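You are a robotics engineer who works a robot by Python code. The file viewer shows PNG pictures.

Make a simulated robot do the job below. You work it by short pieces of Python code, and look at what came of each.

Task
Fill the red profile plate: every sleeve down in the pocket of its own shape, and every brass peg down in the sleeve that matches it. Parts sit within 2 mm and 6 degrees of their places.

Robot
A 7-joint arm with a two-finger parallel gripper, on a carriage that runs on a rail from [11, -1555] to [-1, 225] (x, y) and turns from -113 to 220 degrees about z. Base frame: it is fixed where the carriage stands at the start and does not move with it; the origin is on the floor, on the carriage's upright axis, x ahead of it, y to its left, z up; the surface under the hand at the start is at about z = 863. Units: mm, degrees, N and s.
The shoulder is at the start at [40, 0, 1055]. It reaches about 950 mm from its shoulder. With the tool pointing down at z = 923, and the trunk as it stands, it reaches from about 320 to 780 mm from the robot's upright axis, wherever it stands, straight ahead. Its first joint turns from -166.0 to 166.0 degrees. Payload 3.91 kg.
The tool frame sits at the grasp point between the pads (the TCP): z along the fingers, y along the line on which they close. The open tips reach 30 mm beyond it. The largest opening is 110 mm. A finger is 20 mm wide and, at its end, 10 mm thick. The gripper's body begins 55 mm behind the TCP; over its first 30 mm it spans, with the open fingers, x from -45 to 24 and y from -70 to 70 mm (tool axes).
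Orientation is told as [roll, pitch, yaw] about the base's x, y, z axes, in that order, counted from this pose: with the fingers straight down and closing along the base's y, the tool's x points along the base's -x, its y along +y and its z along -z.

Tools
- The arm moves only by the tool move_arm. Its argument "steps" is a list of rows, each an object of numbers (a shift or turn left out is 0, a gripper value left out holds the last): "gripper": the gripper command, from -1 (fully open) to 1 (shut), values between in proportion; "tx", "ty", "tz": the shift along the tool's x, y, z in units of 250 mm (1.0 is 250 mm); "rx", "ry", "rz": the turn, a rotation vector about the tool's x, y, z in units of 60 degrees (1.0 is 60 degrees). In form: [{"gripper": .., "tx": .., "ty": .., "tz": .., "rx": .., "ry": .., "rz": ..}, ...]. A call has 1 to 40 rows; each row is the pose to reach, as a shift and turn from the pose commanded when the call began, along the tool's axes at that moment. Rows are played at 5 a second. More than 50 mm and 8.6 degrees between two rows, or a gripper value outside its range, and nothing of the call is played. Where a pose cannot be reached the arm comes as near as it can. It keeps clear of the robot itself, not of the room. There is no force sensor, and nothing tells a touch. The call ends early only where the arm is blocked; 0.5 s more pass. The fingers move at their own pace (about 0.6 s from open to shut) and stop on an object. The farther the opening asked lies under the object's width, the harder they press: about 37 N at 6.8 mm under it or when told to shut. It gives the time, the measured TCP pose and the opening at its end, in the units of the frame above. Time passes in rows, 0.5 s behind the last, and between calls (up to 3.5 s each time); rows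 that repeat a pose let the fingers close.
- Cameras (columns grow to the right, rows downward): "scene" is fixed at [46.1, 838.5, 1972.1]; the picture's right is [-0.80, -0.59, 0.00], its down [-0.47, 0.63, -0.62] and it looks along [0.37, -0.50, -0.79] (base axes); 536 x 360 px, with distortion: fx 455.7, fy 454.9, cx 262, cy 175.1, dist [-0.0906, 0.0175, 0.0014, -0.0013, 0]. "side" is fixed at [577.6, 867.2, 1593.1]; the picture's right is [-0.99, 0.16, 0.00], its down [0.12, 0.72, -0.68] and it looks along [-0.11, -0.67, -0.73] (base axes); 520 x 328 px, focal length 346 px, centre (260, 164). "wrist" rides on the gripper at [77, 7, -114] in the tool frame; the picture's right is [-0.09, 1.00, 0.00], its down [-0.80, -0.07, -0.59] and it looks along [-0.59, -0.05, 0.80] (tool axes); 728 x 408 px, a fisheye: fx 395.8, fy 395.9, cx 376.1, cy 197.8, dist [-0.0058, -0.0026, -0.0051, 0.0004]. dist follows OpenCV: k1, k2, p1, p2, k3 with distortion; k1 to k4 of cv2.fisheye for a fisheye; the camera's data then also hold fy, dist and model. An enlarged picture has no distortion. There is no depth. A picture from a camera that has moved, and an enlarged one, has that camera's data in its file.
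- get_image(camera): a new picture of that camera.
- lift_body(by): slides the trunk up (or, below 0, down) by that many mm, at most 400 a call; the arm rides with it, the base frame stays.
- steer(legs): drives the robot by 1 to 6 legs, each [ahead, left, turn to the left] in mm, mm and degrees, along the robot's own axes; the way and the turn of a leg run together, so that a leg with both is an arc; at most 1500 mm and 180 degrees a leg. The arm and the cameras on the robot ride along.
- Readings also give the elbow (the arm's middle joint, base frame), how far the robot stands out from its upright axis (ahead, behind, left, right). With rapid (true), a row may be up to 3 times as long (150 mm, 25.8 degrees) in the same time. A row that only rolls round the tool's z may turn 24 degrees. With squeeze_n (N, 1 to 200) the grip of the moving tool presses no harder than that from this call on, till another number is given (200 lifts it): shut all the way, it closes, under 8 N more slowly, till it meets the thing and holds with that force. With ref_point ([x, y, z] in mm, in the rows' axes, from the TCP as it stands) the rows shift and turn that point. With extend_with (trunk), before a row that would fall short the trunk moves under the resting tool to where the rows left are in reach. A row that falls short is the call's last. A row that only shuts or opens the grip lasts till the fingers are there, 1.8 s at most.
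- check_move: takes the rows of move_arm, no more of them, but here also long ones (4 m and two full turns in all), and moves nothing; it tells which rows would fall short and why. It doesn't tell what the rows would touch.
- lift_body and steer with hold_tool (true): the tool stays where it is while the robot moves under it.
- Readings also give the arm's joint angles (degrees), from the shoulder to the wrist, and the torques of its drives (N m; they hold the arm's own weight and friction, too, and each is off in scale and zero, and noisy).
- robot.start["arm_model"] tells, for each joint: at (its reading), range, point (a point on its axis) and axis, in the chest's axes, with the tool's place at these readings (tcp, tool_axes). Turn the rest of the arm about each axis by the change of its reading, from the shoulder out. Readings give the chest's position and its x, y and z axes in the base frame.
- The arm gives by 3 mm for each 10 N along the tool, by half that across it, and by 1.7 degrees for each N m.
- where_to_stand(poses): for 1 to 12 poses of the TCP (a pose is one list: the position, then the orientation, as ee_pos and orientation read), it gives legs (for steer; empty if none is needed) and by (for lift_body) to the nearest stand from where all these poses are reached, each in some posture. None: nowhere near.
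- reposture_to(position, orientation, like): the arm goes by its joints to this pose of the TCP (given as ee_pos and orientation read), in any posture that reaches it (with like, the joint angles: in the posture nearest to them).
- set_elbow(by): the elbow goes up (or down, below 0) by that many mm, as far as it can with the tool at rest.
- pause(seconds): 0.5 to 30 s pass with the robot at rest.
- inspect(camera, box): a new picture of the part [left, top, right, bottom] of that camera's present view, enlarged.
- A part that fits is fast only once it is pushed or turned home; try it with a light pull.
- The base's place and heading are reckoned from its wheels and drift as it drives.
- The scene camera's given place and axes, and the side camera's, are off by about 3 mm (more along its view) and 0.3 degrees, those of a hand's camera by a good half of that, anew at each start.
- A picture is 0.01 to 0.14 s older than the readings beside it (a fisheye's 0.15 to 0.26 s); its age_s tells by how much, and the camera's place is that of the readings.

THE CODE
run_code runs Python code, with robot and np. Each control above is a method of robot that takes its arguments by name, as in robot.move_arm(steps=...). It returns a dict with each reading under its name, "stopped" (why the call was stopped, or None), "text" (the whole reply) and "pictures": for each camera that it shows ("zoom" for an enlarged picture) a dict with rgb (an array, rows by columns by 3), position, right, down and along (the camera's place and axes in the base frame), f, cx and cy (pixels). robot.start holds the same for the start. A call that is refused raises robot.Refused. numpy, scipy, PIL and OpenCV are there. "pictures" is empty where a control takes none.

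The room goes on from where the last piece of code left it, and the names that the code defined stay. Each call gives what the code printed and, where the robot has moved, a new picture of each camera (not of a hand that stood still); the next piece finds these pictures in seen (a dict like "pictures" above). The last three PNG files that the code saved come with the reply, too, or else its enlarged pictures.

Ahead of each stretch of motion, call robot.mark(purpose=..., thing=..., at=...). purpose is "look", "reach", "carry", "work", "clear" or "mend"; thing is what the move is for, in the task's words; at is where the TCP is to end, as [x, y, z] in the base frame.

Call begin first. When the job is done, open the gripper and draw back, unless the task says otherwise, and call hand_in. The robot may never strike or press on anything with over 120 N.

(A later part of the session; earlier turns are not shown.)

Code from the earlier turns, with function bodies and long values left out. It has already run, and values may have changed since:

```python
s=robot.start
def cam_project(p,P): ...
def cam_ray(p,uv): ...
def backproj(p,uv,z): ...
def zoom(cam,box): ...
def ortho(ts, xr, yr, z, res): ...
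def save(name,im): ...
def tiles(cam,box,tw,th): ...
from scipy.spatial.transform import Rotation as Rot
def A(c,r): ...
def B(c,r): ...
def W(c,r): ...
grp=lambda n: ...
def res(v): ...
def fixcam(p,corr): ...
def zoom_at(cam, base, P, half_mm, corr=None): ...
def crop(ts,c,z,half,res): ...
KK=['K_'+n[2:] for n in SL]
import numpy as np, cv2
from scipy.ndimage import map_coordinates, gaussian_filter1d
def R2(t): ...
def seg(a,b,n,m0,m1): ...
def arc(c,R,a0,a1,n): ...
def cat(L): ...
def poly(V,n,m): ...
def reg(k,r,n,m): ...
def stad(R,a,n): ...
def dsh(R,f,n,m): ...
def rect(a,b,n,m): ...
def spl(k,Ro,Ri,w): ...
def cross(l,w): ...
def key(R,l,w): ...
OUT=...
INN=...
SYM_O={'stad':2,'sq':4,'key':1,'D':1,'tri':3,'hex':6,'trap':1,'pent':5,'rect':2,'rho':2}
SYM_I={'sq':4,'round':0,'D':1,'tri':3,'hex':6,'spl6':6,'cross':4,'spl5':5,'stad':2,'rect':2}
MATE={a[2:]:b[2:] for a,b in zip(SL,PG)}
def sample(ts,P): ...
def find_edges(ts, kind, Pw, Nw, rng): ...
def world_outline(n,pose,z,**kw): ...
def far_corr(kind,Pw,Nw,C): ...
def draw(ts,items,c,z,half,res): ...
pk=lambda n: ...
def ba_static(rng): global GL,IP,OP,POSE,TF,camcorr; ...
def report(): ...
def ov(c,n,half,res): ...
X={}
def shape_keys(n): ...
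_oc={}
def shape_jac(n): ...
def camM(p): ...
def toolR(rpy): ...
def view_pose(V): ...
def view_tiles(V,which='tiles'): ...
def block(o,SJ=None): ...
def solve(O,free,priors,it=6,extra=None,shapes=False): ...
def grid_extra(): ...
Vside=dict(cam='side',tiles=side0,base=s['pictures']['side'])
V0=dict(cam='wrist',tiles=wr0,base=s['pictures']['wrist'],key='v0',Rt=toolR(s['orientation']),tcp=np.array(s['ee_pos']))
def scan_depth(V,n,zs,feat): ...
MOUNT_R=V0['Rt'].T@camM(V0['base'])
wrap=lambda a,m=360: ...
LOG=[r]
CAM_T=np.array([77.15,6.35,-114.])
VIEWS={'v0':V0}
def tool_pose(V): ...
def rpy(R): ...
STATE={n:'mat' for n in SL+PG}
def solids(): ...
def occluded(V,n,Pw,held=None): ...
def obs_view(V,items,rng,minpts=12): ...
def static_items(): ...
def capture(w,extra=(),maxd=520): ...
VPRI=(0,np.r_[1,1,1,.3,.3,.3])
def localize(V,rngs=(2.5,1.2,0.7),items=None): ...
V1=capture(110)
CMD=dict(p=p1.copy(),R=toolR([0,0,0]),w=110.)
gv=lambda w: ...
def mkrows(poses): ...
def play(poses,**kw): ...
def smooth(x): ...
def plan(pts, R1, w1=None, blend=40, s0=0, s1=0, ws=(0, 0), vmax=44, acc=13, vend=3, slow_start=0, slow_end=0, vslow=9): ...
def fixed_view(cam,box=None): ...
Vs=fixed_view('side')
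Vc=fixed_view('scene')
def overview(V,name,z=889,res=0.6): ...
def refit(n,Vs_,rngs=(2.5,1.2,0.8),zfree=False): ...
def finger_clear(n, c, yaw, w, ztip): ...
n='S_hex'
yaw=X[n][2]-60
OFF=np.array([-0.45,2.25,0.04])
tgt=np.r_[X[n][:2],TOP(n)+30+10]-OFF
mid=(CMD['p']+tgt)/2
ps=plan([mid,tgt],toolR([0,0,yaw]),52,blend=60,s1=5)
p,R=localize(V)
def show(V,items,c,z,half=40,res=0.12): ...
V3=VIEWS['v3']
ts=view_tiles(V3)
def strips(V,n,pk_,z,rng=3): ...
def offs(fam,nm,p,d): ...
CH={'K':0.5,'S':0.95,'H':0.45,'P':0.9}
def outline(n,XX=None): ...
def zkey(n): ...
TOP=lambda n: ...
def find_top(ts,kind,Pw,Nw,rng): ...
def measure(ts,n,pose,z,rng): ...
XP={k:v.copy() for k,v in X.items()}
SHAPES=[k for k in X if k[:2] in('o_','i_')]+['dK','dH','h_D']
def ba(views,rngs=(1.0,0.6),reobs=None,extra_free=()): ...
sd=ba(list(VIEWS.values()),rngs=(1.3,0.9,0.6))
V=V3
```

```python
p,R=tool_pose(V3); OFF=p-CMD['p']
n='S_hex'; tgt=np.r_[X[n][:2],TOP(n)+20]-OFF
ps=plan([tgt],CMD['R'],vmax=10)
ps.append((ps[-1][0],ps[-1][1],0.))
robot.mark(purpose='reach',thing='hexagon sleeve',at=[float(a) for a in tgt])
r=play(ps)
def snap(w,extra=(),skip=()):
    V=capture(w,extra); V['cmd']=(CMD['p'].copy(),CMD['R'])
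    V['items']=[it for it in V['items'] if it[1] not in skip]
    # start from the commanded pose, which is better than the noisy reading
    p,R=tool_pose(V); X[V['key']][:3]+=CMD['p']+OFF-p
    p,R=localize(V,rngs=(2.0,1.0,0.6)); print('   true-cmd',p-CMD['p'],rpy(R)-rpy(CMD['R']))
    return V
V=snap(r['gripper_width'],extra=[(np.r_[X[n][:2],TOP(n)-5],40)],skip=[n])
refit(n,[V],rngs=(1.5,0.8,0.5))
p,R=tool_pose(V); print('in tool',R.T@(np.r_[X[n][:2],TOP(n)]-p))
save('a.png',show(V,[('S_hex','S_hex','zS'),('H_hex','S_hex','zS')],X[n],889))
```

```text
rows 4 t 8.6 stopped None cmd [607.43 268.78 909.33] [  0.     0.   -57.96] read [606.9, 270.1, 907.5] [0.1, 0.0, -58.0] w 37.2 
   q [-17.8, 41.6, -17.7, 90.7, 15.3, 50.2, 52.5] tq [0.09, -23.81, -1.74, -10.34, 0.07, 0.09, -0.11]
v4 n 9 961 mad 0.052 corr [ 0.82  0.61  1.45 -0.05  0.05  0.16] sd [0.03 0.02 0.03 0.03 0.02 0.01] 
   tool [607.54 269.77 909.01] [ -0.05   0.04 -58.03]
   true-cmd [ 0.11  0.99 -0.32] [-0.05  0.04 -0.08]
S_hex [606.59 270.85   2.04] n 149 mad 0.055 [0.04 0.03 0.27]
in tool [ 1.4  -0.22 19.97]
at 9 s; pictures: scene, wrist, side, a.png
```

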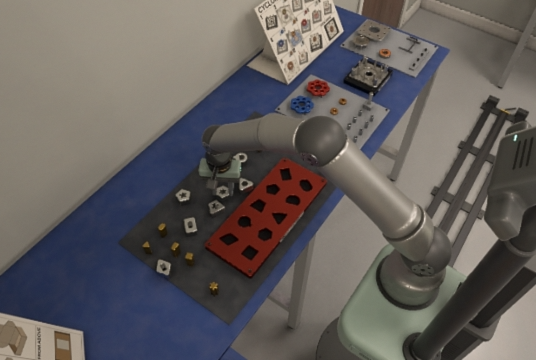

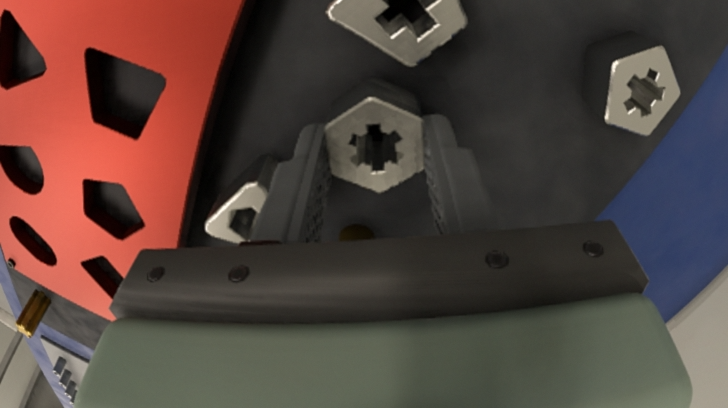

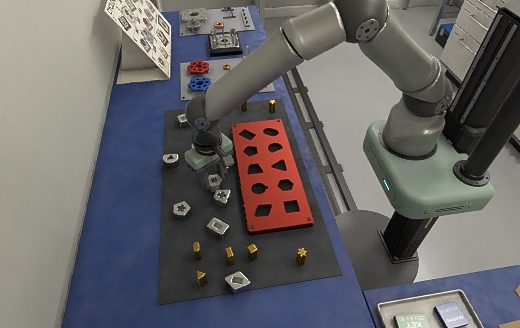

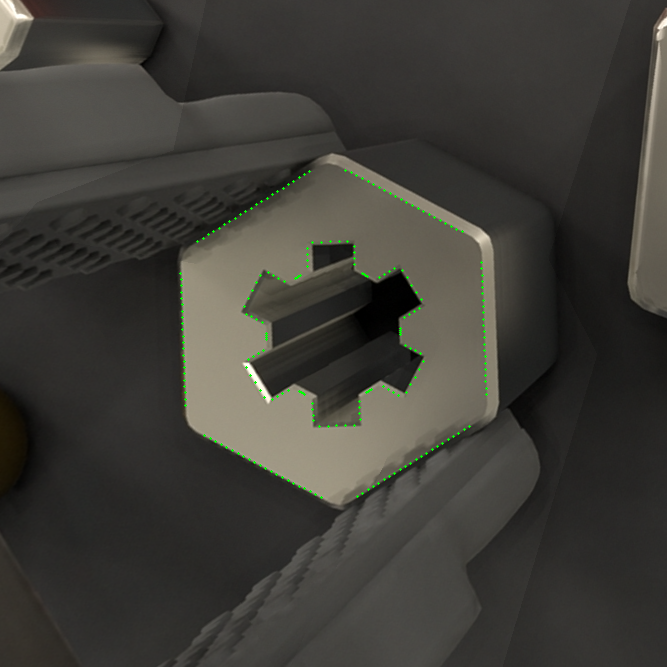

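```python
Rz=lambda a:Rot.from_euler('z',a,degrees=True).as_matrix()
HT={'S':26.,'P':44.}
def set_held(n,V):
    global HELD
    p,R=tool_pose(V); HELD=dict(n=n,t=R.T@(np.r_[X[n][:2],TOP(n)]-p),R=R.T@Rz(X[n][2])); STATE[n]='held'
def target_of(n):
    nm=n[2:]
    if n[0]=='S': k=X['K_'+nm]; return k[:2],k[2],X['zK'][0],SYM_O[nm]
    sl=[a for a,b in MATE.items() if b==nm][0]; k=X['S_'+sl]
    return k[:2]+R2(k[2])@[X['h_'+sl][0],0],k[2],X['zS2'][0],SYM_I[nm]
def held_world(p,R):
    top=p+R@HELD['t']; Rw=R@HELD['R']; return top,top-Rw[:,2]*HT[HELD['n'][0]],np.degrees(np.arctan2(Rw[1,0],Rw[0,0])),Rw
def tool_for(gap,turn_hint=0,Rnow=None):
    # true tool pose that has the held part upright with its foot `gap` above the mouth
    n=HELD['n']; c,th,z,sym=target_of(n); Rnow=CMD['R'] if Rnow is None else Rnow
    th_now=held_world(np.zeros(3),Rnow)[2]
    d=turn_hint+(wrap(th-th_now-turn_hint,360/sym) if sym else 0)
    R=Rz(th_now+d)@HELD['R'].T
    return np.r_[c,z+gap+HT[n[0]]]-R@HELD['t'],R,d
def unwrap_to(R,yaw_near): return R
def hover_check(w,save_as='a.png'):
    n=HELD['n']; p=CMD['p']+OFF; top,foot,th,_=held_world(p,CMD['R'])
    c,tth,z,sym=target_of(n)
    V=capture(w,[((top+foot)/2,42 if n[0]=='S' else 36)]); V['cmd']=(CMD['p'].copy(),CMD['R'])
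    V['held']=(n,top[:2],27 if n[0]=='S' else 13,top[2]+1)
    p0,_=tool_pose(V); X[V['key']][:3]+=p-p0
    p,R=localize(V,rngs=(2.0,1.0,0.6)); print('   true-cmd',p-CMD['p'],rpy(R)-rpy(CMD['R']))
    top,foot,th,Rw=held_world(p,R)
    X['held']=np.r_[top[:2],th]; X['zheld']=np.array([top[2]])
    its=[(n,'held','zheld')]+([('H_'+n[2:],'held','zheld')] if n[0]=='S' else [])
    for rng in (1.2,0.7,0.5):
        O=obs_view(V,its,rng,minpts=6); solve(O,['held'],{'held':(np.r_[top[:2],th],np.r_[2,2,2])},it=4)
    rs=np.concatenate([block(o)[0] for o in O]); slip=X['held']-np.r_[top[:2],th]
    err=foot[:2]-c; eth=wrap(th-tth,360/sym) if sym else 0
    print('   slip (tool x,y,turn)',(R.T@np.r_[slip[:2],0])[:2],round(slip[2],2),'n',len(rs),'mad %.3f'%np.median(np.abs(rs)),'\n   foot error',err,'turn error %.2f'%eth,'gap %.2f'%(foot[2]-z),'lean',np.degrees(Rw[:2,2]))
    # picture: the held part's predicted top and foot edges and the mouth
    q=view_tiles(V)[0]; im=q['rgb'].copy(); P,N=outline(n); Pf=P+N*CH[n[0]]
    mouth=('K_'+n[2:]) if n[0]=='S' else 'H_'+[a for a,b in MATE.items() if b==n[2:]][0]
    sets=[(top+np.c_[P,0*P[:,0]]@Rw.T,(0,255,0)),(foot+np.c_[Pf,0*P[:,0]+CH[n[0]]]@Rw.T,(0,255,255)),(world_outline(mouth,X[pk(mouth)],z)[0],(255,255,0))]
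    for Q,col in sets:
        for u in cam_project(q,Q[::2]):
            if 0<=u[0]<im.shape[1]-1 and 0<=u[1]<im.shape[0]-1: im[int(round(u[1])),int(round(u[0]))]=col
    V['im']=im
    if save_as: save(save_as,im)
    V['res']=dict(p=p,R=R,err=err,eth=eth,gap=foot[2]-z,slip=slip)
    return V
V4=V; set_held('S_hex',V4); p,R=tool_pose(V4); OFF=np.array([0,1.7,-0.25])
tp,tR,d=tool_for(2.5); tgt=tp-OFF; print(tp,rpy(tR),d)
ps=plan([np.r_[CMD['p'][:2],972],np.r_[tgt[:2],972],tgt],toolR([0,0,rpy(tR)[2]+0.08]),blend=[(40,50),(50,28)],s0=25,s1=20,slow_end=8)
robot.mark(purpose='carry',thing='hexagon sleeve',at=[float(a) for a in tgt-[0,0,14.5]])
r=play(ps)
V=hover_check(r['gripper_width'])
```

```text
[423.11 311.49 931.57] [ -0.05   0.04 -59.68] -1.7183318836769423
rows 11 t 11.3 stopped None cmd [423.11 309.79 931.82] [  0.    0.  -59.6] read [423.3, 311.0, 930.5] [0.0, 0.3, -59.5] w 37.3 
   q [-30.8, 19.0, -19.0, 125.8, 10.6, 36.6, 63.8] tq [-0.58, -15.76, -0.82, -8.56, 0.14, -0.12, -0.11]
v5 n 2 182 mad 0.032 corr [ 2.18 -0.11  0.31 -0.2   0.13 -0.14] sd [0.15 0.22 0.3  0.13 0.15 0.09] 
   tool [424.01 310.18 931.79] [ -0.15   0.16 -59.67]
   true-cmd [ 0.9   0.4  -0.03] [-0.15  0.16 -0.07]
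   slip (tool x,y,turn) [-0.    0.01] 0.04 n 185 mad 0.038 
   foot error [ 0.78 -1.26] turn error 0.01 gap 2.72 lean [ 0.15 -0.05]
at 11 s; pictures: scene, wrist, side, a.png
```

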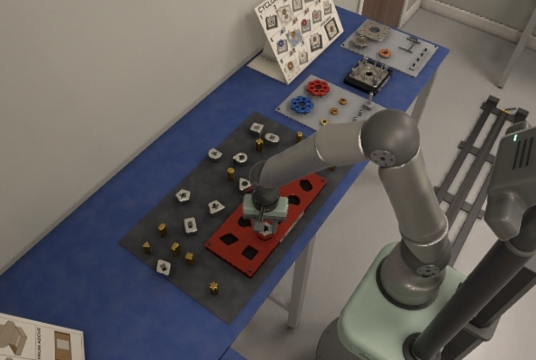

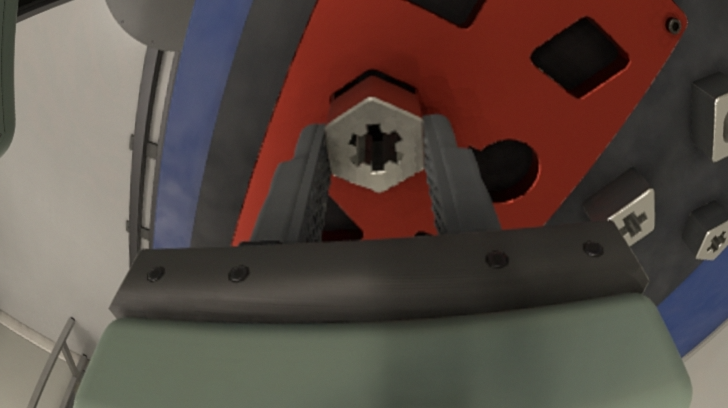

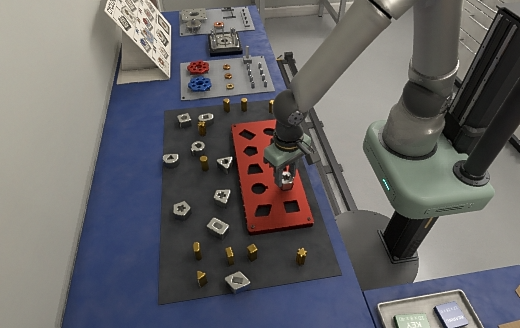

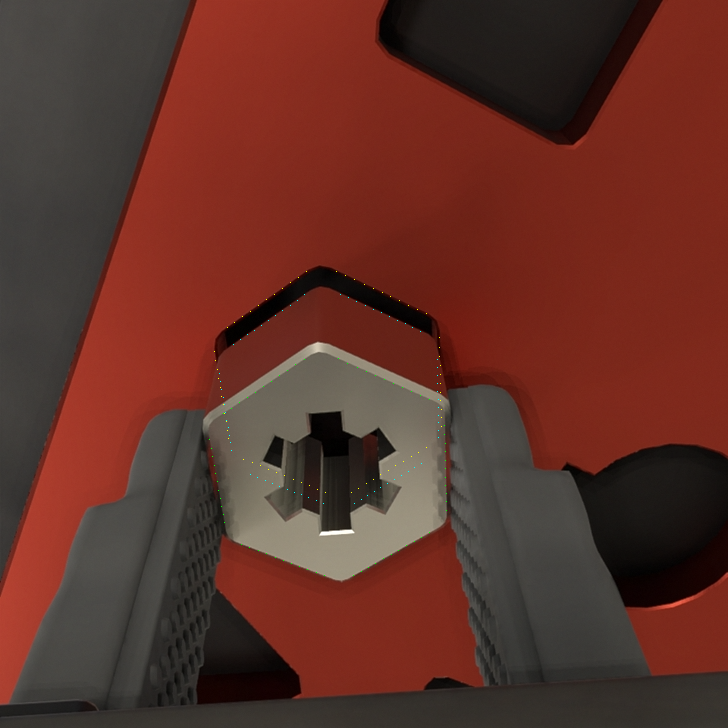

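```python
from scipy.spatial import ConvexHull
_outline_old=outline; _shape_keys_old=shape_keys
X['o_plate']=np.array([78.,192.]); XP['o_plate']=X['o_plate'].copy()
def shape_keys(n): return ['o_plate'] if n=='K_plate' else _shape_keys_old(n)
def outline(n,XX=None):
    if n=='K_plate':
        a,b=(XX or X)['o_plate']; V_=[(a,-b),(a,b),(-a,b),(-a,-b)]
        return cat([seg(V_[i],V_[(i+1)%4],(150,60)[i%2],18,18) for i in range(4)])
    return _outline_old(n,XX)
def hull(n,pose):
    P,N=outline(n); P=P+N*CH[n[0]]
    if n[0]=='S' and n[2:] in('sq','rect','trap','rho','hex','pent','tri'):
        # add the corners left out of the samples
        k=np.where(np.linalg.norm(N-np.roll(N,-1,0),axis=1)>0.3)[0]; ex=[]
        for i in k:
            j=(i+1)%len(P); c=np.linalg.solve(np.array([N[i],N[j]]),[N[i]@P[i],N[j]@P[j]]); ex+= [P[i]+(c-P[i])*(0.3 if n[2:]=='tri' else .7),P[j]+(c-P[j])*(0.3 if n[2:]=='tri' else .7)]
        P=np.vstack([P,ex])
    P=P@R2(pose[2]).T+pose[:2]; a=np.radians(np.arange(0,360,7.5)); D=np.stack([np.cos(a),np.sin(a)],1)
    return D,(P@D.T).max(0)
def occluded(V,n,Pw,held=None):
    C,M=view_pose(V); t=np.linspace(0,1,140)[None,:,None]**2; L=Pw[:,None,:]+t*(C-Pw)[:,None,:]
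    bad=np.zeros(len(Pw),bool)
    if V['cam']=='wrist':
        p,R=tool_pose(V); Q=(L-p)@R; w=V['w']/2; ay=np.abs(Q[...,1]); m=1.0
        fin=(np.abs(Q[...,0])<10+m)&(Q[...,2]<30+m)&(Q[...,2]>-60)&(ay>w-m)&(ay<w+np.where(Q[...,2]>10,11,18)+m)
        bad|=fin.any(1)
        uv=cam_project(view_tiles(V,'base')[0],Pw)
        bad|=(uv[:,1]>np.interp(uv[:,0],[90,135,380,640,680],[330,242,232,214,290]))
    S_=[(m_,X[m_],TOP(m_)-HT[m_[0]],TOP(m_)) for m_,st in V.get('state',STATE).items() if st!='held']+([held] if held else [])
    for m_,pose,z0,z1 in S_:
        if m_==pk(n): continue
        k=(np.linalg.norm(L[...,:2]-pose[:2],axis=-1)<32)&(L[...,2]<z1+0.3)&(L[...,2]>z0-0.3)
        if k.any():
            D,h=hull(m_,pose); ins=((L[k][:,:2]@D.T)<h+0.8).all(1); bad[np.where(k)[0][ins]]=True
    return bad
def capture(w,extra=(),maxd=480,held=None):
    b=robot.get_image(camera='wrist')['pictures']['wrist']
    key_='v%d'%NV[0]; NV[0]+=1; Rt=camM(b)@MOUNT_R.T
    V=dict(cam='wrist',base=b,key=key_,Rt=Rt,tcp=b['position']-Rt@CAM_T,w=w,tiles=[],held=held,state=dict(STATE),cmd=(CMD['p'].copy(),CMD['R'])); X[key_]=np.zeros(6); VIEWS[key_]=V
    bb=view_tiles(V,'base')[0]; V['items']=[]; done=set()
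    for P,half in extra: V['tiles'].append(zoom_at('wrist',bb,P,half))
    for it in static_items()+[('K_plate','plate','zK')]:
        n,pk_,zk=it; Pw,_=world_outline(n,X[pk_],X[zk][0]); uv=cam_project(bb,Pw)
        vis=(uv[:,0]>3)&(uv[:,0]<725)&(uv[:,1]>3)&(np.linalg.norm(Pw-bb['position'],axis=1)<maxd)
        if vis.sum()<15: continue
        vis[vis]=~occluded(V,n,Pw[vis],held)
        if vis.sum()<15: continue
        V['items'].append(it)
        if n=='K_plate':
            Q=Pw[vis]; Q=Q[np.argsort(np.linalg.norm(Q-bb['position'],axis=1))]
            for _ in range(4):
                if not len(Q): break
                z=zoom_at('wrist',bb,Q[0],50); Q=Q[np.abs(Q-Q[0]).max(1)>75]
                if z is not None: V['tiles'].append(z)
        elif pk_ not in done:
            done.add(pk_); z=zoom_at('wrist',bb,np.r_[X[pk_][:2],X[zk][0]],(19 if n[0]=='P' else 33))
            if z is not None: V['tiles'].append(z)
    return V
def sample(ts,P):
    # takes the sharpest enlarged picture that holds the whole profile
    out=np.full(P.shape[:-1]+(3,),np.nan,np.float32); which=np.full(P.shape[0],-1)
    for i in sorted(range(len(ts)),key=lambda i:-min(ts[i]['f'],2400)):
        p=ts[i]; todo=np.where(which<0)[0]
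        if not len(todo): break
        E=P[todo][:,[0,-1]]; uv=cam_project(p,E); h,w=p['rgb'].shape[:2]
        m=np.minimum(np.minimum(uv[...,0],w-1-uv[...,0]),np.minimum(uv[...,1],h-1-uv[...,1])).min(1)
        k=(m>2)&(((E-p['position'])@p['along']).min(1)>0)
        if 'box' in p: pass
        k=todo[k]
        if len(k):
            u=cam_project(p,P[k]).astype(np.float32)
            out[k]=cv2.remap(p['rgb'].astype(np.float32),u[...,0],u[...,1],cv2.INTER_LINEAR); which[k]=i
    return out,which
NV=[6]; VPRI=(0,np.r_[1.3,1.3,1.3,.13,.13,.13])
for k in ('v0','v1','v2','v3','v4'): VIEWS[k]['state']={n:'mat' for n in STATE if not(n=='S_hex' and k in('v0','v1','v2'))}
for V_ in (V0,V1,V3,V4): V_['items']=V_['items']+[('K_plate','plate','zK')]
for rng in (3,1.5,0.7):
    O=sum([obs_view(V_,[('K_plate','plate','zK')],rng) for V_ in (V0,V1,V3,V4)],[]); sd=solve(O,['o_plate'],{},shapes=True)
    print(X['o_plate'],sd,[(len(o['i']),np.round(np.median(np.abs(block(o)[0])),2)) for o in O])
XP['o_plate']=X['o_plate'].copy(); SHAPES.append('o_plate')
def hover_check(w,save_as='a.png'):
    n=HELD['n']; p=CMD['p']+OFF; top,foot,th,_=held_world(p,CMD['R'])
    c,tth,z,sym=target_of(n)
    V=capture(w,[((top+foot)/2,42 if n[0]=='S' else 36)],held=(n,np.r_[top[:2],th],foot[2],top[2]))
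    for rngs in ((2.6,1.3),(0.9,0.6)):
        p,R=localize(V,rngs=rngs,quiet=rngs[0]>1); top,foot,th,Rw=held_world(p,R); V['held']=(n,np.r_[top[:2],th],foot[2],top[2])
    print('   true-cmd',p-CMD['p'],rpy(R)-rpy(CMD['R']))
    X['held']=np.r_[top[:2],th]; X['zheld']=np.array([top[2]])
    its=[(n,'held','zheld')]+([('H_'+n[2:],'held','zheld')] if n[0]=='S' else [])
    for rng in (1.2,0.7,0.5):
        O=obs_view(V,its,rng,minpts=6); solve(O,['held'],{'held':(np.r_[top[:2],th],np.r_[2,2,2])},it=4)
    rs=np.concatenate([block(o)[0] for o in O]); slip=X['held']-np.r_[top[:2],th]
    err=foot[:2]-c; eth=wrap(th-tth,360/sym) if sym else 0
    print('   slip (tool x,y,turn)',(R.T@np.r_[slip[:2],0])[:2],round(slip[2],2),'n',len(rs),'mad %.3f'%np.median(np.abs(rs)),'\n   foot error',err,'turn error %.2f'%eth,'gap %.2f'%(foot[2]-z),'lean',np.degrees(Rw[:2,2]))
    q=view_tiles(V)[0]; im=q['rgb'].copy(); P,N=outline(n); Pf=P+N*CH[n[0]]
    mouth=('K_'+n[2:]) if n[0]=='S' else 'H_'+[a for a,b in MATE.items() if b==n[2:]][0]
    sets=[(top+np.c_[P,0*P[:,0]]@Rw.T,(0,255,0)),(foot+np.c_[Pf,0*P[:,0]+CH[n[0]]]@Rw.T,(0,255,255)),(world_outline(mouth,X[pk(mouth)],z)[0],(255,255,0))]
    for Q,col in sets:
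        for u in cam_project(q,Q[::2]):
            if 0<=u[0]<im.shape[1]-1 and 0<=u[1]<im.shape[0]-1: im[int(round(u[1])),int(round(u[0]))]=col
    V['im']=im
    if save_as: save(save_as,im[200:620,150:570])
    V['res']=dict(p=p,R=R,err=err,eth=eth,gap=foot[2]-z,slip=slip)
    return V
def localize(V,rngs=(2.5,1.2,0.7),items=None,quiet=False):
    for rng in rngs:
        O=obs_view(V,items or V['items'],rng)
        sd=solve(O,[V['key']],{V['key']:VPRI},it=5)
    V['O']=O; V['sd']=sd[V['key']]
    rs=np.concatenate([block(o)[0] for o in O]); p,R=tool_pose(V)
    if not quiet:
        bad=[(o['n'],round(float(np.median(np.abs(block(o)[0]))),2)) for o in O if np.median(np.abs(block(o)[0]))>0.17]
        print(V['key'],'n',len(O),len(rs),'mad %.3f'%np.median(np.abs(rs)),'corr',X[V['key']],'sd',V['sd'][:3],'poor',bad,'unseen',[it[0] for it in V['items'] if it[0] not in [o['n'] for o in O]])
    return p,R
del VIEWS['v5']
V=hover_check(37.3)
print([(o['n'],len(o['i']),round(float(np.median(block(o)[0])),2)) for o in V['O']])
```

```text
[ 79.04 193.95] {'o_plate': array([0.02, 0.03])} [(241, np.float64(0.04)), (110, np.float64(0.03)), (100, np.float64(0.07)), (60, np.float64(0.08))]
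[ 79.03 193.95] {'o_plate': array([0.01, 0.03])} [(241, np.float64(0.04)), (114, np.float64(0.03)), (105, np.float64(0.07)), (71, np.float64(0.08))]
[ 79.03 193.95] {'o_plate': array([0.01, 0.03])} [(238, np.float64(0.03)), (120, np.float64(0.03)), (111, np.float64(0.07)), (74, np.float64(0.08))]
v6 n 12 964 mad 0.056 corr [ 2.08 -0.21  0.39 -0.14  0.09 -0.09] sd [0.02 0.04 0.05] poor [] unseen []
   true-cmd [0.81 0.3  0.05] [-0.08  0.2  -0.02]
   slip (tool x,y,turn) [-0.01  0.02] -0.05 n 158 mad 0.049 
   foot error [ 0.72 -1.31] turn error 0.06 gap 2.80 lean [ 0.11 -0.12]
[('S_trap', 52, -0.02), ('S_pent', 89, 0.04), ('S_rect', 128, -0.07), ('K_sq', 87, -0.02), ('K_key', 62, -0.02), ('K_tri', 31, 0.1), ('K_hex', 47, -0.03), ('K_rho', 122, -0.06), ('H_trap', 20, -0.06), ('H_pent', 76, -0.02), ('H_rect', 96, 0.03), ('K_plate', 154, -0.04)]
at 11 s; pictures: a.png
```

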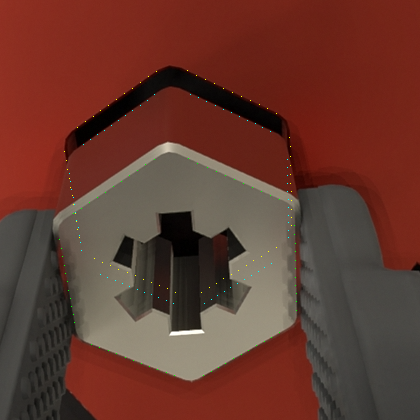

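```python
def nudge(V,gap,gain=1.0):
    e=V['res']; tgt=CMD['p']+np.r_[-gain*e['err'],gap-e['gap']]
    R=Rz(-e['eth'] if abs(e['eth'])>0.15 else 0)@CMD['R']
    return tgt,R
OFF=V['res']['p']-CMD['p']
tgt,R=nudge(V,1.0)
r=play([(tgt,R,0.)])
V=hover_check(r['gripper_width'])
```

```text
rows 1 t 11.8 stopped None cmd [422.4  311.1  930.01] [  0.    0.  -59.6] read [423.7, 311.7, 928.2] [0.0, 0.3, -59.5] w 37.3 
   q [-30.9, 19.3, -18.8, 125.9, 10.7, 36.3, 64.0] tq [-0.39, -15.44, -0.52, -8.6, 0.14, 0.01, -0.11]
v7 n 11 921 mad 0.059 corr [ 2.88  0.16  0.13 -0.03  0.1  -0.04] sd [0.02 0.04 0.05] poor [] unseen ['H_trap']
   true-cmd [1.5  0.72 0.26] [-0.05  0.18  0.01]
   slip (tool x,y,turn) [0.   0.02] -0.06 n 153 mad 0.053 
   foot error [0.73 0.43] turn error 0.09 gap 1.21 lean [ 0.07 -0.12]
at 12 s; pictures: scene, wrist, side, a.png
```

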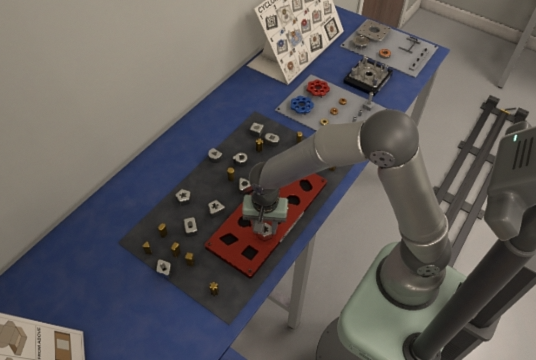

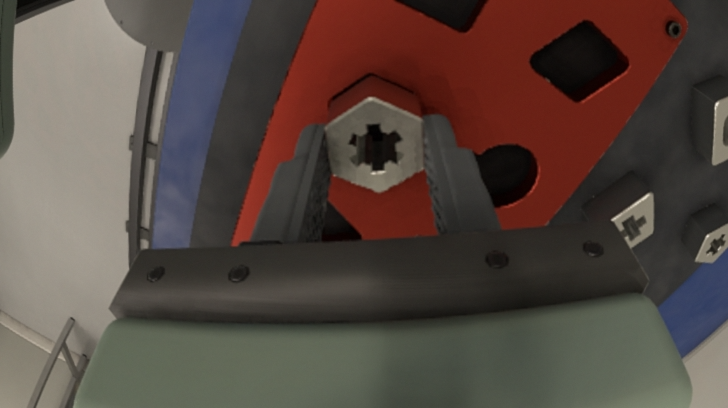

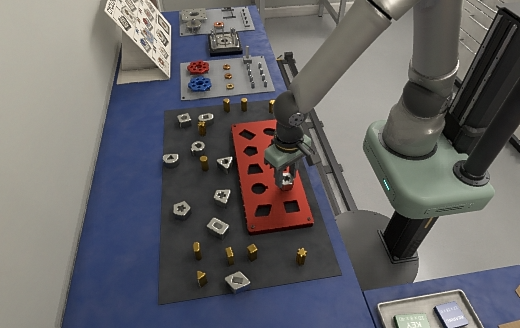

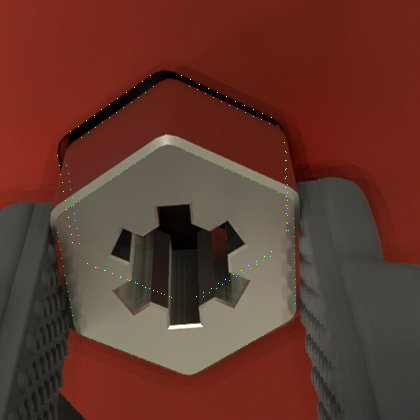

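```python
OFF=V['res']['p']-CMD['p']
t1,R=nudge(V,0.0); t2,_=nudge(V,-2.3); t3,_=nudge(V,-5)
r=play([(t1,R,0.),(t2,R,0.),(t3,R,0.)])
V=hover_check(r['gripper_width'])
```

```text
rows 3 t 12.7 stopped None cmd [421.67 310.67 923.81] [  0.    0.  -59.6] read [422.5, 311.5, 922.0] [0.3, 0.0, -59.5] w 37.3 
   q [-30.8, 19.8, -18.7, 126.4, 11.0, 35.0, 63.7] tq [-0.45, -14.33, 0.6, -6.4, 0.34, 1.26, -0.16]
v8 n 10 802 mad 0.060 corr [ 2.85  0.23  1.26 -0.18  0.07  0.12] sd [0.02 0.04 0.05] poor [] unseen ['K_hex']
   true-cmd [1.16 0.87 0.95] [ 0.05  0.05 -0.05]
   slip (tool x,y,turn) [-0.04  0.06] -0.14 n 190 mad 0.039 
   foot error [-0.22  0.1 ] turn error 0.03 gap -4.31 lean [-0.08 -0.05]
at 13 s; pictures: scene, wrist, side, a.png
```

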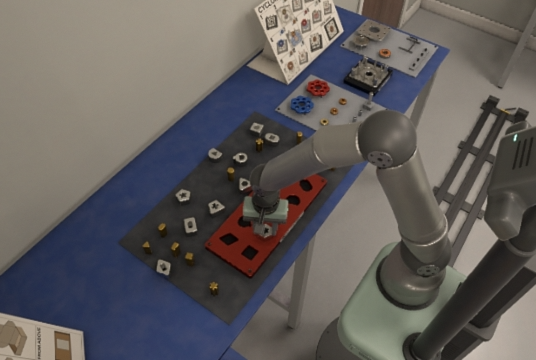

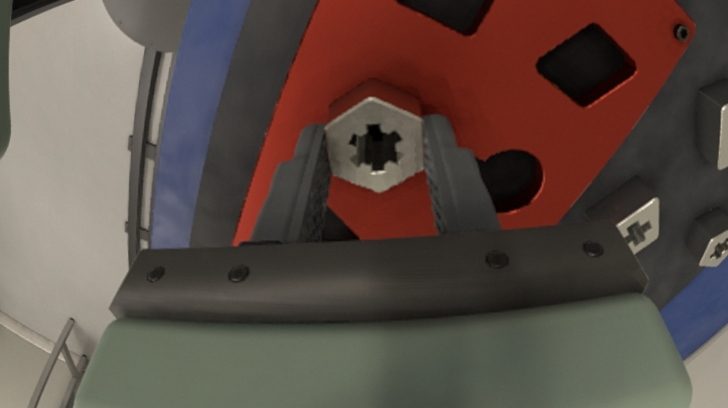

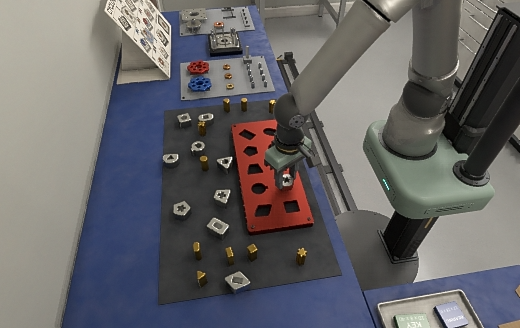

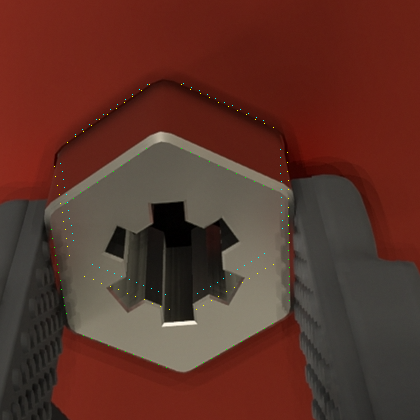

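```python
OFF=V['res']['p']-CMD['p']
z0=CMD['p'].copy()
r=play([(z0+[0,0,-3],CMD['R'],0.),(z0+[0,0,-6.3],CMD['R'],0.),(z0+[0,0,-8.8],CMD['R'],0.)])
V=hover_check(r['gripper_width'])
```

```text
rows 3 t 13.5 stopped None cmd [421.67 310.67 915.01] [  0.    0.  -59.6] read [421.4, 311.5, 915.1] [0.2, 0.0, -59.5] w 37.3 
   q [-30.4, 20.7, -18.3, 126.6, 11.6, 34.0, 63.2] tq [-0.12, -12.97, 0.53, -5.38, 0.3, 1.0, -0.16]
v9 n 9 668 mad 0.046 corr [ 2.03  0.58  1.15 -0.06 -0.02  0.06] sd [0.02 0.04 0.05] poor [] unseen []
   true-cmd [0.99 0.74 3.05] [ 0.24  0.01 -0.06]
   slip (tool x,y,turn) [-0.02  0.04] -0.04 n 195 mad 0.057 
   foot error [-0.24  0.02] turn error 0.02 gap -11.01 lean [-0.26 -0.11]
at 14 s; pictures: scene, wrist, side, a.png
```

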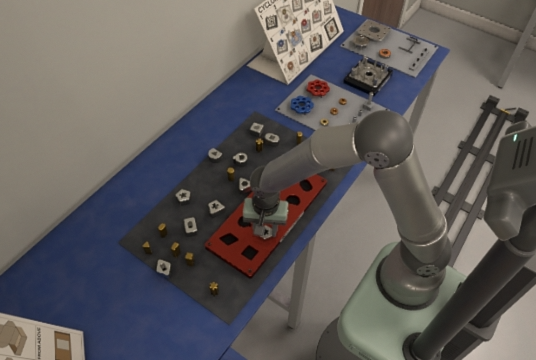

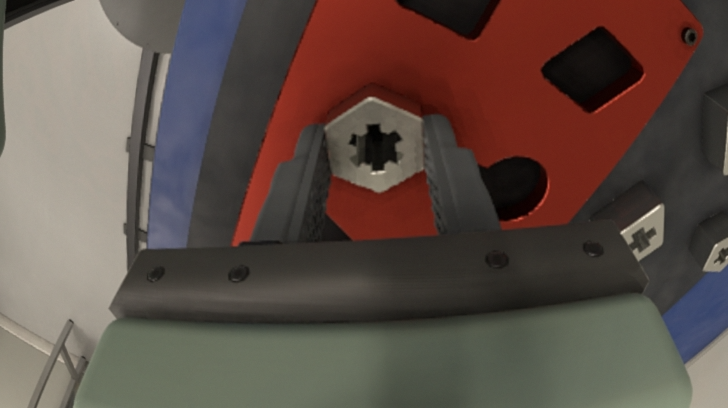

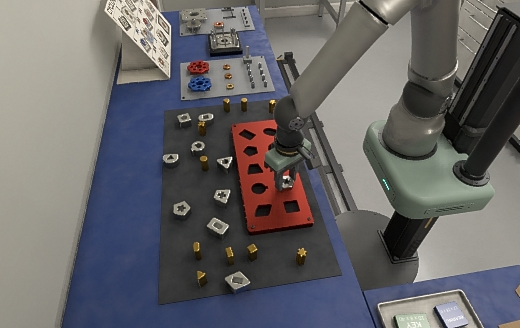

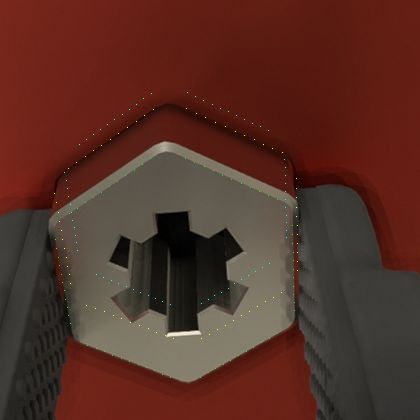

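```python
def scan_depth(V,n,zs,feat,off=0.5):
    ts=view_tiles(V); C=ts[0]['position']; out=[]
    for z in zs:
        Pw,Nw=world_outline(n,X[pk(n)],z); Pw=Pw+Nw*off; t=((C-Pw)*Nw).sum(1)/(C[2]-z)
        k=t>0.8*t.max()
        S,w=sample(ts,Pw[k][:,None,:]+np.array([-.15,.15])[None,:,None]*Nw[k][:,None,:])
        F=feat(S); out.append(np.nanmean(F[:,0]-F[:,1]))
    return np.array(out)
zs=np.arange(868,876,0.1)
for vk,ns in (('v9',['K_rho']),('v6',['K_rho']),('v3',['K_trap','K_pent']),('v4',['K_trap','K_pent']),('v1',['K_rho','K_rect'])):
    for n_ in ns:
        print(vk,n_,883.1-zs[np.nanargmax(scan_depth(VIEWS[vk],n_,zs,lambda S:S[...,0]-S[...,1]))])
im=crop(view_tiles(V),X['K_rho'],883.1,32,0.1); save('a.png',np.clip(255*(im/255.)**0.5,0,255).astype(np.uint8))
b=view_tiles(Vside,'base')[0]; z=zoom_at('side',b,np.r_[X['K_hex'][:2],895],45); save('b.png',z['rgb'])
```

```text
v9 K_rho 11.899999999999295
v6 K_rho 11.899999999999295
v3 K_trap 11.69999999999925
v3 K_pent 11.799999999999272
v4 K_trap 11.69999999999925
v4 K_pent 11.899999999999295
v1 K_rho 11.799999999999272
v1 K_rect 11.899999999999295
at 14 s; pictures: a.png, b.png
```

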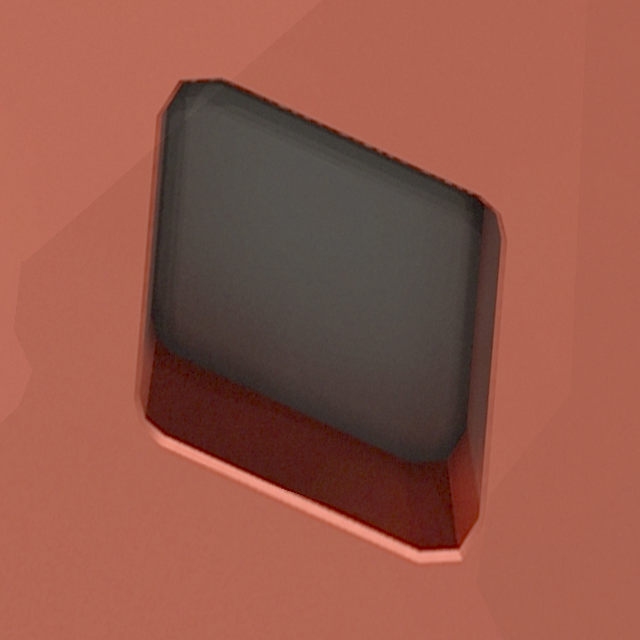

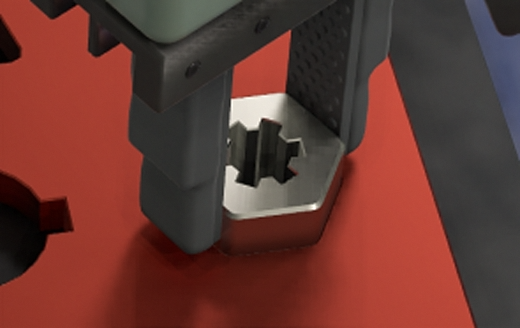

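```python
NAME={'S_stad':'oval sleeve','S_sq':'square sleeve','S_key':'keyed round sleeve','S_D':'D-shaped sleeve','S_tri':'triangle sleeve','S_hex':'hexagon sleeve','S_trap':'trapezoid sleeve','S_pent':'pentagon sleeve','S_rect':'rectangle sleeve','S_rho':'rhombus sleeve',
'P_sq':'square brass peg','P_round':'round brass peg','P_D':'D-shaped brass peg','P_tri':'triangle brass peg','P_hex':'hexagon brass peg','P_spl6':'six-spline brass peg','P_cross':'cross brass peg','P_spl5':'five-spline brass peg','P_stad':'oval brass peg','P_rect':'rectangle brass peg'}
X['zS2']=np.array([897.2]); X['zP2']=np.array([915.2])
OFF0=np.array([0.4,1.3,-0.1])
DEPTH={'S':10.,'P':13.}
fl=lambda v:[float(a) for a in v]
def grip_geom(n,yaw):
    # width across the pads and the middle between the two contacts
    P,N=outline(n); P=(P+N*CH[n[0]])@R2(X[n][2]-yaw).T
    if n[2:] in('tri','pent'):
        r_in=X[('o_' if n[0]=='S' else 'i_')+n[2:]][0]; far={'S_tri':25.2,'S_pent':22.4,'P_tri':11.0}[n]
        sgn=1 if P[:,1].max()>-P[:,1].min() else -1
        lo,hi=(-r_in,far) if sgn>0 else (-far,r_in)
    else:
        k=np.abs(P[:,0])<10; lo,hi=P[k,1].min(),P[k,1].max()
    return hi-lo,X[n][:2]+R2(yaw)@[0,(lo+hi)/2]
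def released(V):
    n=HELD['n']; top,foot,th,_=held_world(V['res']['p'],V['res']['R']); c,tth,z,sym=target_of(n)
    X[n]=np.r_[foot[:2],th]; STATE[n]='in'; XP.pop(n,None)
def go_pre(n,yaw,w_open=None,from_release=True,zt=958):
    global OFF
    wd,c=grip_geom(n,yaw); w=w_open or wd+14
    print(n,'yaw %.1f width %.1f'%(yaw,wd),'clear',finger_clear(n,c,yaw,w,TOP(n)-DEPTH[n[0]]))
    OFF=OFF0.copy(); tgt=np.r_[c,TOP(n)+30+8]-OFF
    if from_release:
        wrel=LOG[-1]['gripper_width']+11
        robot.mark(purpose='clear',thing=NAME[HELD['n']],at=fl(np.r_[CMD['p'][:2],zt]))
        play([(CMD['p']+[0,0,0.0],CMD['R'],wrel)],) 
    robot.mark(purpose='reach',thing=NAME[n],at=fl(tgt-[0,0,8+DEPTH[n[0]]]))
    up=zt-CMD['p'][2]; dn=zt-tgt[2]
    ps=plan([np.r_[CMD['p'][:2],zt],np.r_[tgt[:2],zt],tgt],toolR([0,0,yaw]),w,blend=[(max(up-22,8),45),(45,max(dn-6,8))],s0=22,s1=10,ws=(25,20))
    r=play(ps); return r
def pre_check(n,w):
    V=capture(w); old=X[n].copy()
    its=[it for it in V['items'] if it[1]!=n]
    p0,_=tool_pose(V); X[V['key']][:3]+=0.5*(CMD['p']+OFF-p0)
    p,R=localize(V,rngs=(2.6,1.3,0.9,0.6),items=its); print('   true-cmd',p-CMD['p'],rpy(R)-rpy(CMD['R']))
    V['res']=dict(p=p,R=R)
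    refit(n,[V],rngs=(2.0,0.9,0.6)); print('   part moved by',X[n]-old)
    return V
def fit_seated(n,Vs_):
    X['ztmp']=X[zkey(n)].copy(); old=X[n].copy()
    its=[(n,n,'ztmp')]+([('H_'+n[2:],n,'ztmp')] if n[0]=='S' and STATE['P_'+MATE[n[2:]]]!='in' else [])
    c,th,z,sym=target_of(n)
    for rng in (2.0,1.0,0.7):
        O=sum([obs_view(V,its,rng) for V in Vs_],[])
        if not O: print(n,'not seen'); return
        sd=solve(O,[n,'ztmp'],{n:(np.r_[c,old[2]],np.r_[.2,.2,1])},it=4)
    print(n,'top z %.2f +- %.2f'%(X['ztmp'][0],sd['ztmp'][0]),'off',X[n][:2]-c,'turn %.2f'%(wrap(X[n][2]-th,360/sym) if sym else 0),'n',sum(len(o['i']) for o in O))
    res=X['ztmp'][0]; return res
released(V)
n='S_rect'; yaw=X[n][2]
r=go_pre(n,yaw)
V=pre_check(n,r['gripper_width'])
def fixed_at(cam,P,half=40):
    V_=dict(cam=cam,base=s['pictures'][cam]); b=view_tiles(V_,'base')[0]; V_['tiles']=[zoom_at(cam,b,P,half)]; return V_
old=X['S_hex'].copy(); Vf=[fixed_at(c_,np.r_[X['S_hex'][:2],897]) for c_ in ('side','scene')]
fit_seated('S_hex',Vf); X['S_hex']=old
save('a.png',np.hstack([v_['tiles'][0]['rgb'][:328] for v_ in Vf]))
```

```text
S_rect yaw -38.9 width 29.6 clear (28.3, 'P_stad')
rows 1 t 14.1 stopped None cmd [421.67 310.67 915.01] [  0.    0.  -59.6] read [421.3, 312.8, 913.3] [0.2, 0.0, -59.5] w 48.3 
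   q [-30.4, 20.9, -18.2, 126.9, 11.7, 33.6, 63.2] tq [0.74, -15.39, -0.16, -8.38, 0.19, 0.16, -0.12]
rows 10 t 17.1 stopped None cmd [607.23 412.55 927.14] [  0.     0.   -38.89] read [605.8, 414.9, 925.4] [-0.2, 0.2, -38.9] w 43.4 
   q [-27.9, 43.6, -13.1, 82.3, 11.0, 55.5, 50.9] tq [0.07, -24.27, -1.08, -11.37, 0.11, 0.16, -0.15]
v10 n 16 1542 mad 0.070 corr [ 1.62  0.51 -0.33 -0.12  0.12  0.01] sd [0.02 0.02 0.03] poor [('P_rect', 0.34)] unseen ['S_rect', 'H_rect']
   true-cmd [-1.84  2.51 -0.01] [-0.2   0.24 -0.1 ]
S_rect [607.73 413.81 -38.98] n 221 mad 0.063 [0.03 0.03 0.14]
   part moved by [ 0.1  -0.04 -0.09]
S_hex top z 897.07 +- 0.10 off [-0.29  0.1 ] turn -0.01 n 402
at 17 s; pictures: scene, wrist, side, a.png
```

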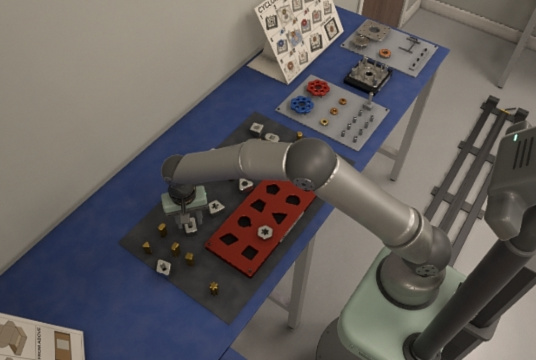

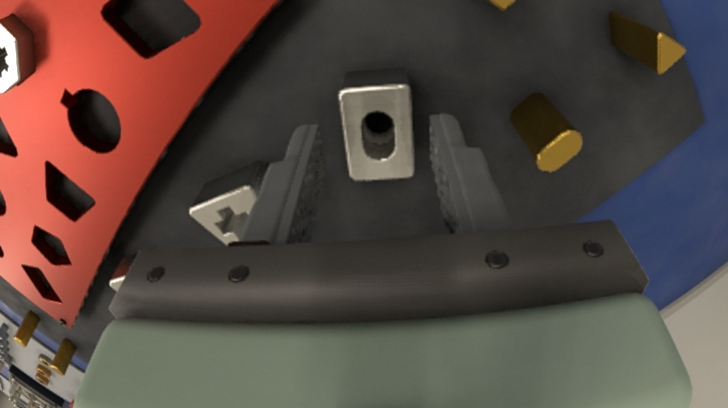

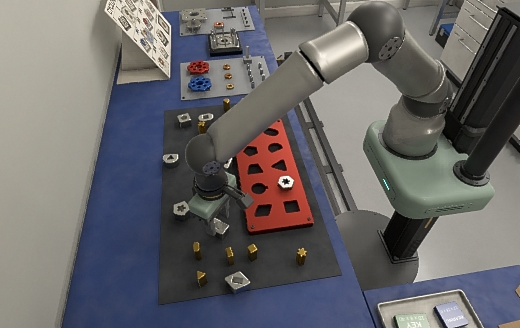

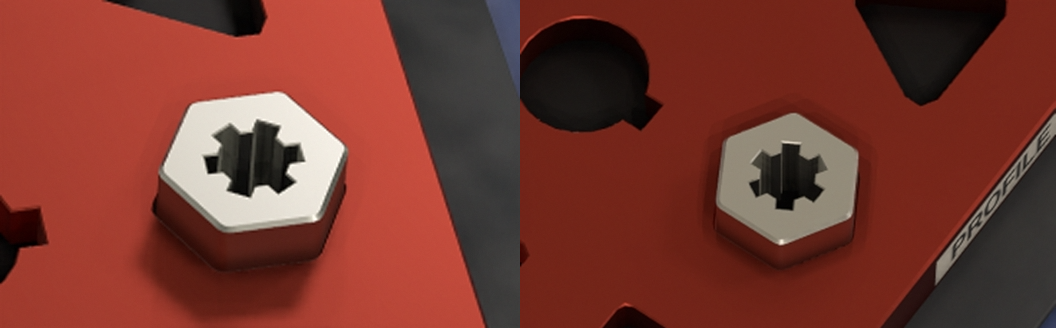

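```python
X['zS2']=np.array([897.1]); X['zP2']=np.array([915.2])
def grasp(n,V):
    global OFF
    OFF=V['res']['p']-CMD['p']; yaw=rpy(CMD['R'])[2]
    wd,c=grip_geom(n,yaw); tgt=np.r_[c,TOP(n)+30-DEPTH[n[0]]]-OFF
    ps=plan([tgt],CMD['R'],vmax=10); ps.append((ps[-1][0],ps[-1][1],0.))
    robot.mark(purpose='reach',thing=NAME[n],at=fl(tgt))
    r=play(ps); w=r['gripper_width']
    V=capture(w,[(np.r_[X[n][:2],TOP(n)-5],40 if n[0]=='S' else 30)])
    its=[it for it in V['items'] if it[1]!=n]
    p0,_=tool_pose(V); X[V['key']][:3]+=0.5*(CMD['p']+OFF-p0)
    p,R=localize(V,rngs=(2.6,1.3,0.9,0.6),items=its); print('   true-cmd',p-CMD['p'],rpy(R)-rpy(CMD['R']))
    V['res']=dict(p=p,R=R); V['items']=its
    old=X[n].copy(); X[n+'_0']=old.copy()
    if n in XP: XP[n+'_0']=XP.pop(n)
    for V_ in VIEWS.values():
        V_['items']=[(a,b+'_0' if b==n else b,c_) for a,b,c_ in V_['items']]
        for o in V_.get('O',[]):
            if o['pk']==n: o['pk']=n+'_0'
    # the pads centre the part: start from there
    ey=R2(yaw)@[0,1]; X[n][:2]+=ey*((p[:2]-c)@ey-0.2)
    refit(n,[V],rngs=(1.5,0.8,0.5)); print('   gripping moved it by',X[n]-old,'width',w,'expected %.1f'%wd,'in tool',R.T@(np.r_[X[n][:2],TOP(n)]-p))
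    V['ok']=abs(w-wd)<3.5 and np.abs(X[n]-old)[:2].max()<4
    its=[(n,n,zkey(n))]+([('H_'+n[2:],n,zkey(n))] if n[0]=='S' else [])
    V['im']=show(V,its,X[n],TOP(n),half=30 if n[0]=='S' else 18,res=0.143 if n[0]=='S' else 0.0858)[:420,:420]
    set_held(n,V); return V
def carry(turn_hint=0,gap=2.5,zt=None):
    global OFF
    n=HELD['n']; OFF=OFF0.copy(); y0=rpy(CMD['R'])[2]
    tp,tR,d=tool_for(gap,turn_hint); tgt=tp-OFF
    foot_below=(CMD['R']@HELD['t'])[2]-HT[n[0]]
    zt=zt or (923 if n[0]=='S' else 929)-foot_below
    up=zt-CMD['p'][2]; dn=zt-tgt[2]
    ps=plan([np.r_[CMD['p'][:2],zt],np.r_[tgt[:2],zt],tgt],toolR([0,0,y0+d]),blend=[(min(up-25,30),40),(45,dn-10)],s0=35,s1=15,slow_end=8)
    print('carry: turn %.1f'%d)
    robot.mark(purpose='carry',thing=NAME[n],at=fl(tgt-[0,0,gap+(12 if n[0]=='S' else 26)]))
    r=play(ps)
    return hover_check(r['gripper_width'],None)
def pics(*Vs_): 
    ims=[v['im'] if v['im'].shape[0]<=420 else v['im'][200:620,150:570] for v in Vs_]
    save('a.png',np.hstack([np.pad(i,((0,420-i.shape[0]),(0,0),(0,0))) for i in ims]))
Vg=grasp('S_rect',V)
if Vg['ok']: Vh=carry(); pics(Vg,Vh)
```

```text
rows 4 t 18.6 stopped None cmd [609.57 411.3  909.05] [  0.     0.   -38.89] read [608.0, 415.0, 908.0] [-0.2, 0.2, -38.9] w 29.1 
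   q [-27.5, 45.4, -12.8, 82.2, 11.4, 53.9, 50.6] tq [-0.78, -25.17, -1.18, -10.98, 0.13, 0.09, -0.08]
v11 n 10 994 mad 0.049 corr [ 1.54 -0.78  0.14 -0.07 -0.04  0.03] sd [0.03 0.02 0.03] poor [] unseen ['S_tri', 'S_rect', 'H_rect']
   true-cmd [0.06 1.6  0.15] [-0.16  0.23 -0.12]
S_rect [608.   414.17 -38.86] n 199 mad 0.114 [0.04 0.04 0.17]
   gripping moved it by [0.26 0.35 0.12] width 29.1 expected 29.7 in tool [ 1.99  0.01 20.16]
carry: turn -5.8
rows 14 t 21.8 stopped None cmd [496.78 100.35 931.86] [  0.     0.   -44.69] read [496.9, 100.7, 929.2] [0.1, 0.2, -44.6] w 29.1 
   q [-0.8, 27.7, -17.9, 111.6, 12.5, 42.7, 20.2] tq [-0.75, -19.01, -0.78, -9.47, 0.16, -0.05, -0.07]
v12 n 10 955 mad 0.054 corr [ 0.42  1.34  2.11 -0.09 -0.01  0.08] sd [0.02 0.03 0.03] poor [('P_spl5', 0.24)] unseen []
   true-cmd [1.16 0.94 0.29] [0.08 0.21 0.01]
   slip (tool x,y,turn) [-0.02 -0.01] -0.05 n 194 mad 0.116 
   foot error [ 0.9  -0.23] turn error 0.01 gap 2.89 lean [-0.17 -0.16]
at 22 s; pictures: scene, wrist, side, a.png
```

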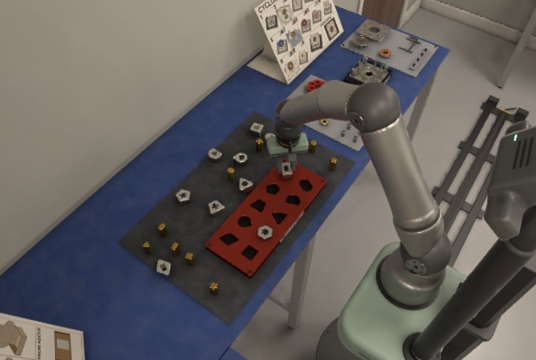

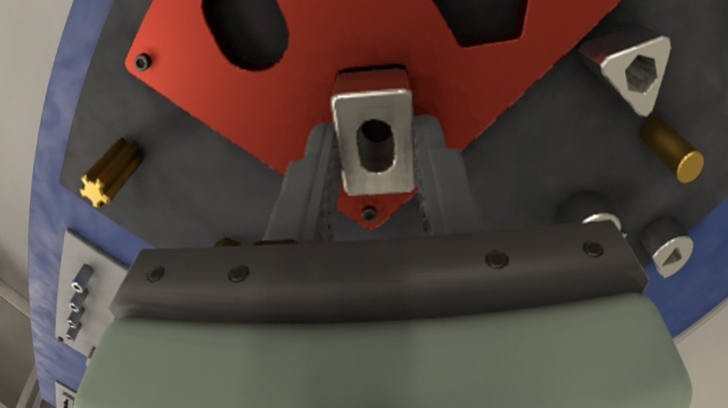

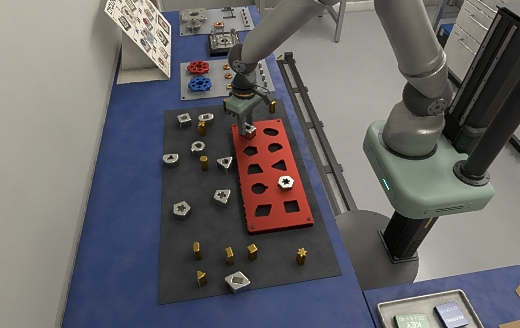

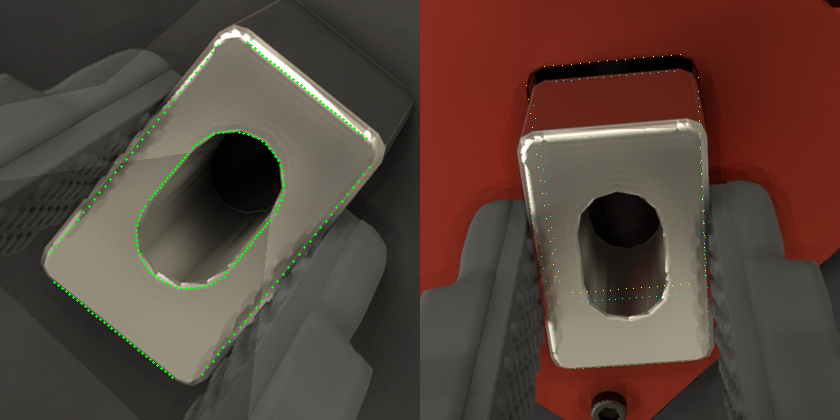

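```python
def enter(V,depth=4.5,gain=0.9):
    global OFF
    OFF=V['res']['p']-CMD['p']
    gaps=[V['res']['gap']-0.9,0.6,-1.2,-depth]
    ps=[]
    for i,g_ in enumerate(gaps):
        t,R=nudge(V,g_,gain*(0.7 if i==0 else 1)); ps.append((t,R,0.))
    r=play(ps)
    return hover_check(r['gripper_width'],None)
Ve=enter(Vh); pics(Ve)
```

```text
rows 4 t 22.9 stopped None cmd [495.97 100.56 924.46] [  0.     0.   -44.69] read [496.9, 102.2, 921.8] [0.3, 0.2, -44.5] w 29.1 
   q [-0.3, 28.3, -17.6, 112.0, 13.0, 41.6, 19.6] tq [1.74, -19.1, -1.83, -8.49, -0.27, 0.41, -0.14]
v13 n 10 960 mad 0.060 corr [ 2.42  0.46  0.5  -0.09  0.18  0.02] sd [0.02 0.03 0.03] poor [('P_spl5', 0.28)] unseen []
   true-cmd [ 1.42  0.58 -0.23] [0.12 0.35 0.05]
   slip (tool x,y,turn) [-0.01 -0.01] -0.12 n 193 mad 0.145 
   foot error [ 0.3  -0.29] turn error 0.05 gap -5.02 lean [-0.11 -0.28]
at 23 s; pictures: scene, wrist, side, a.png
```

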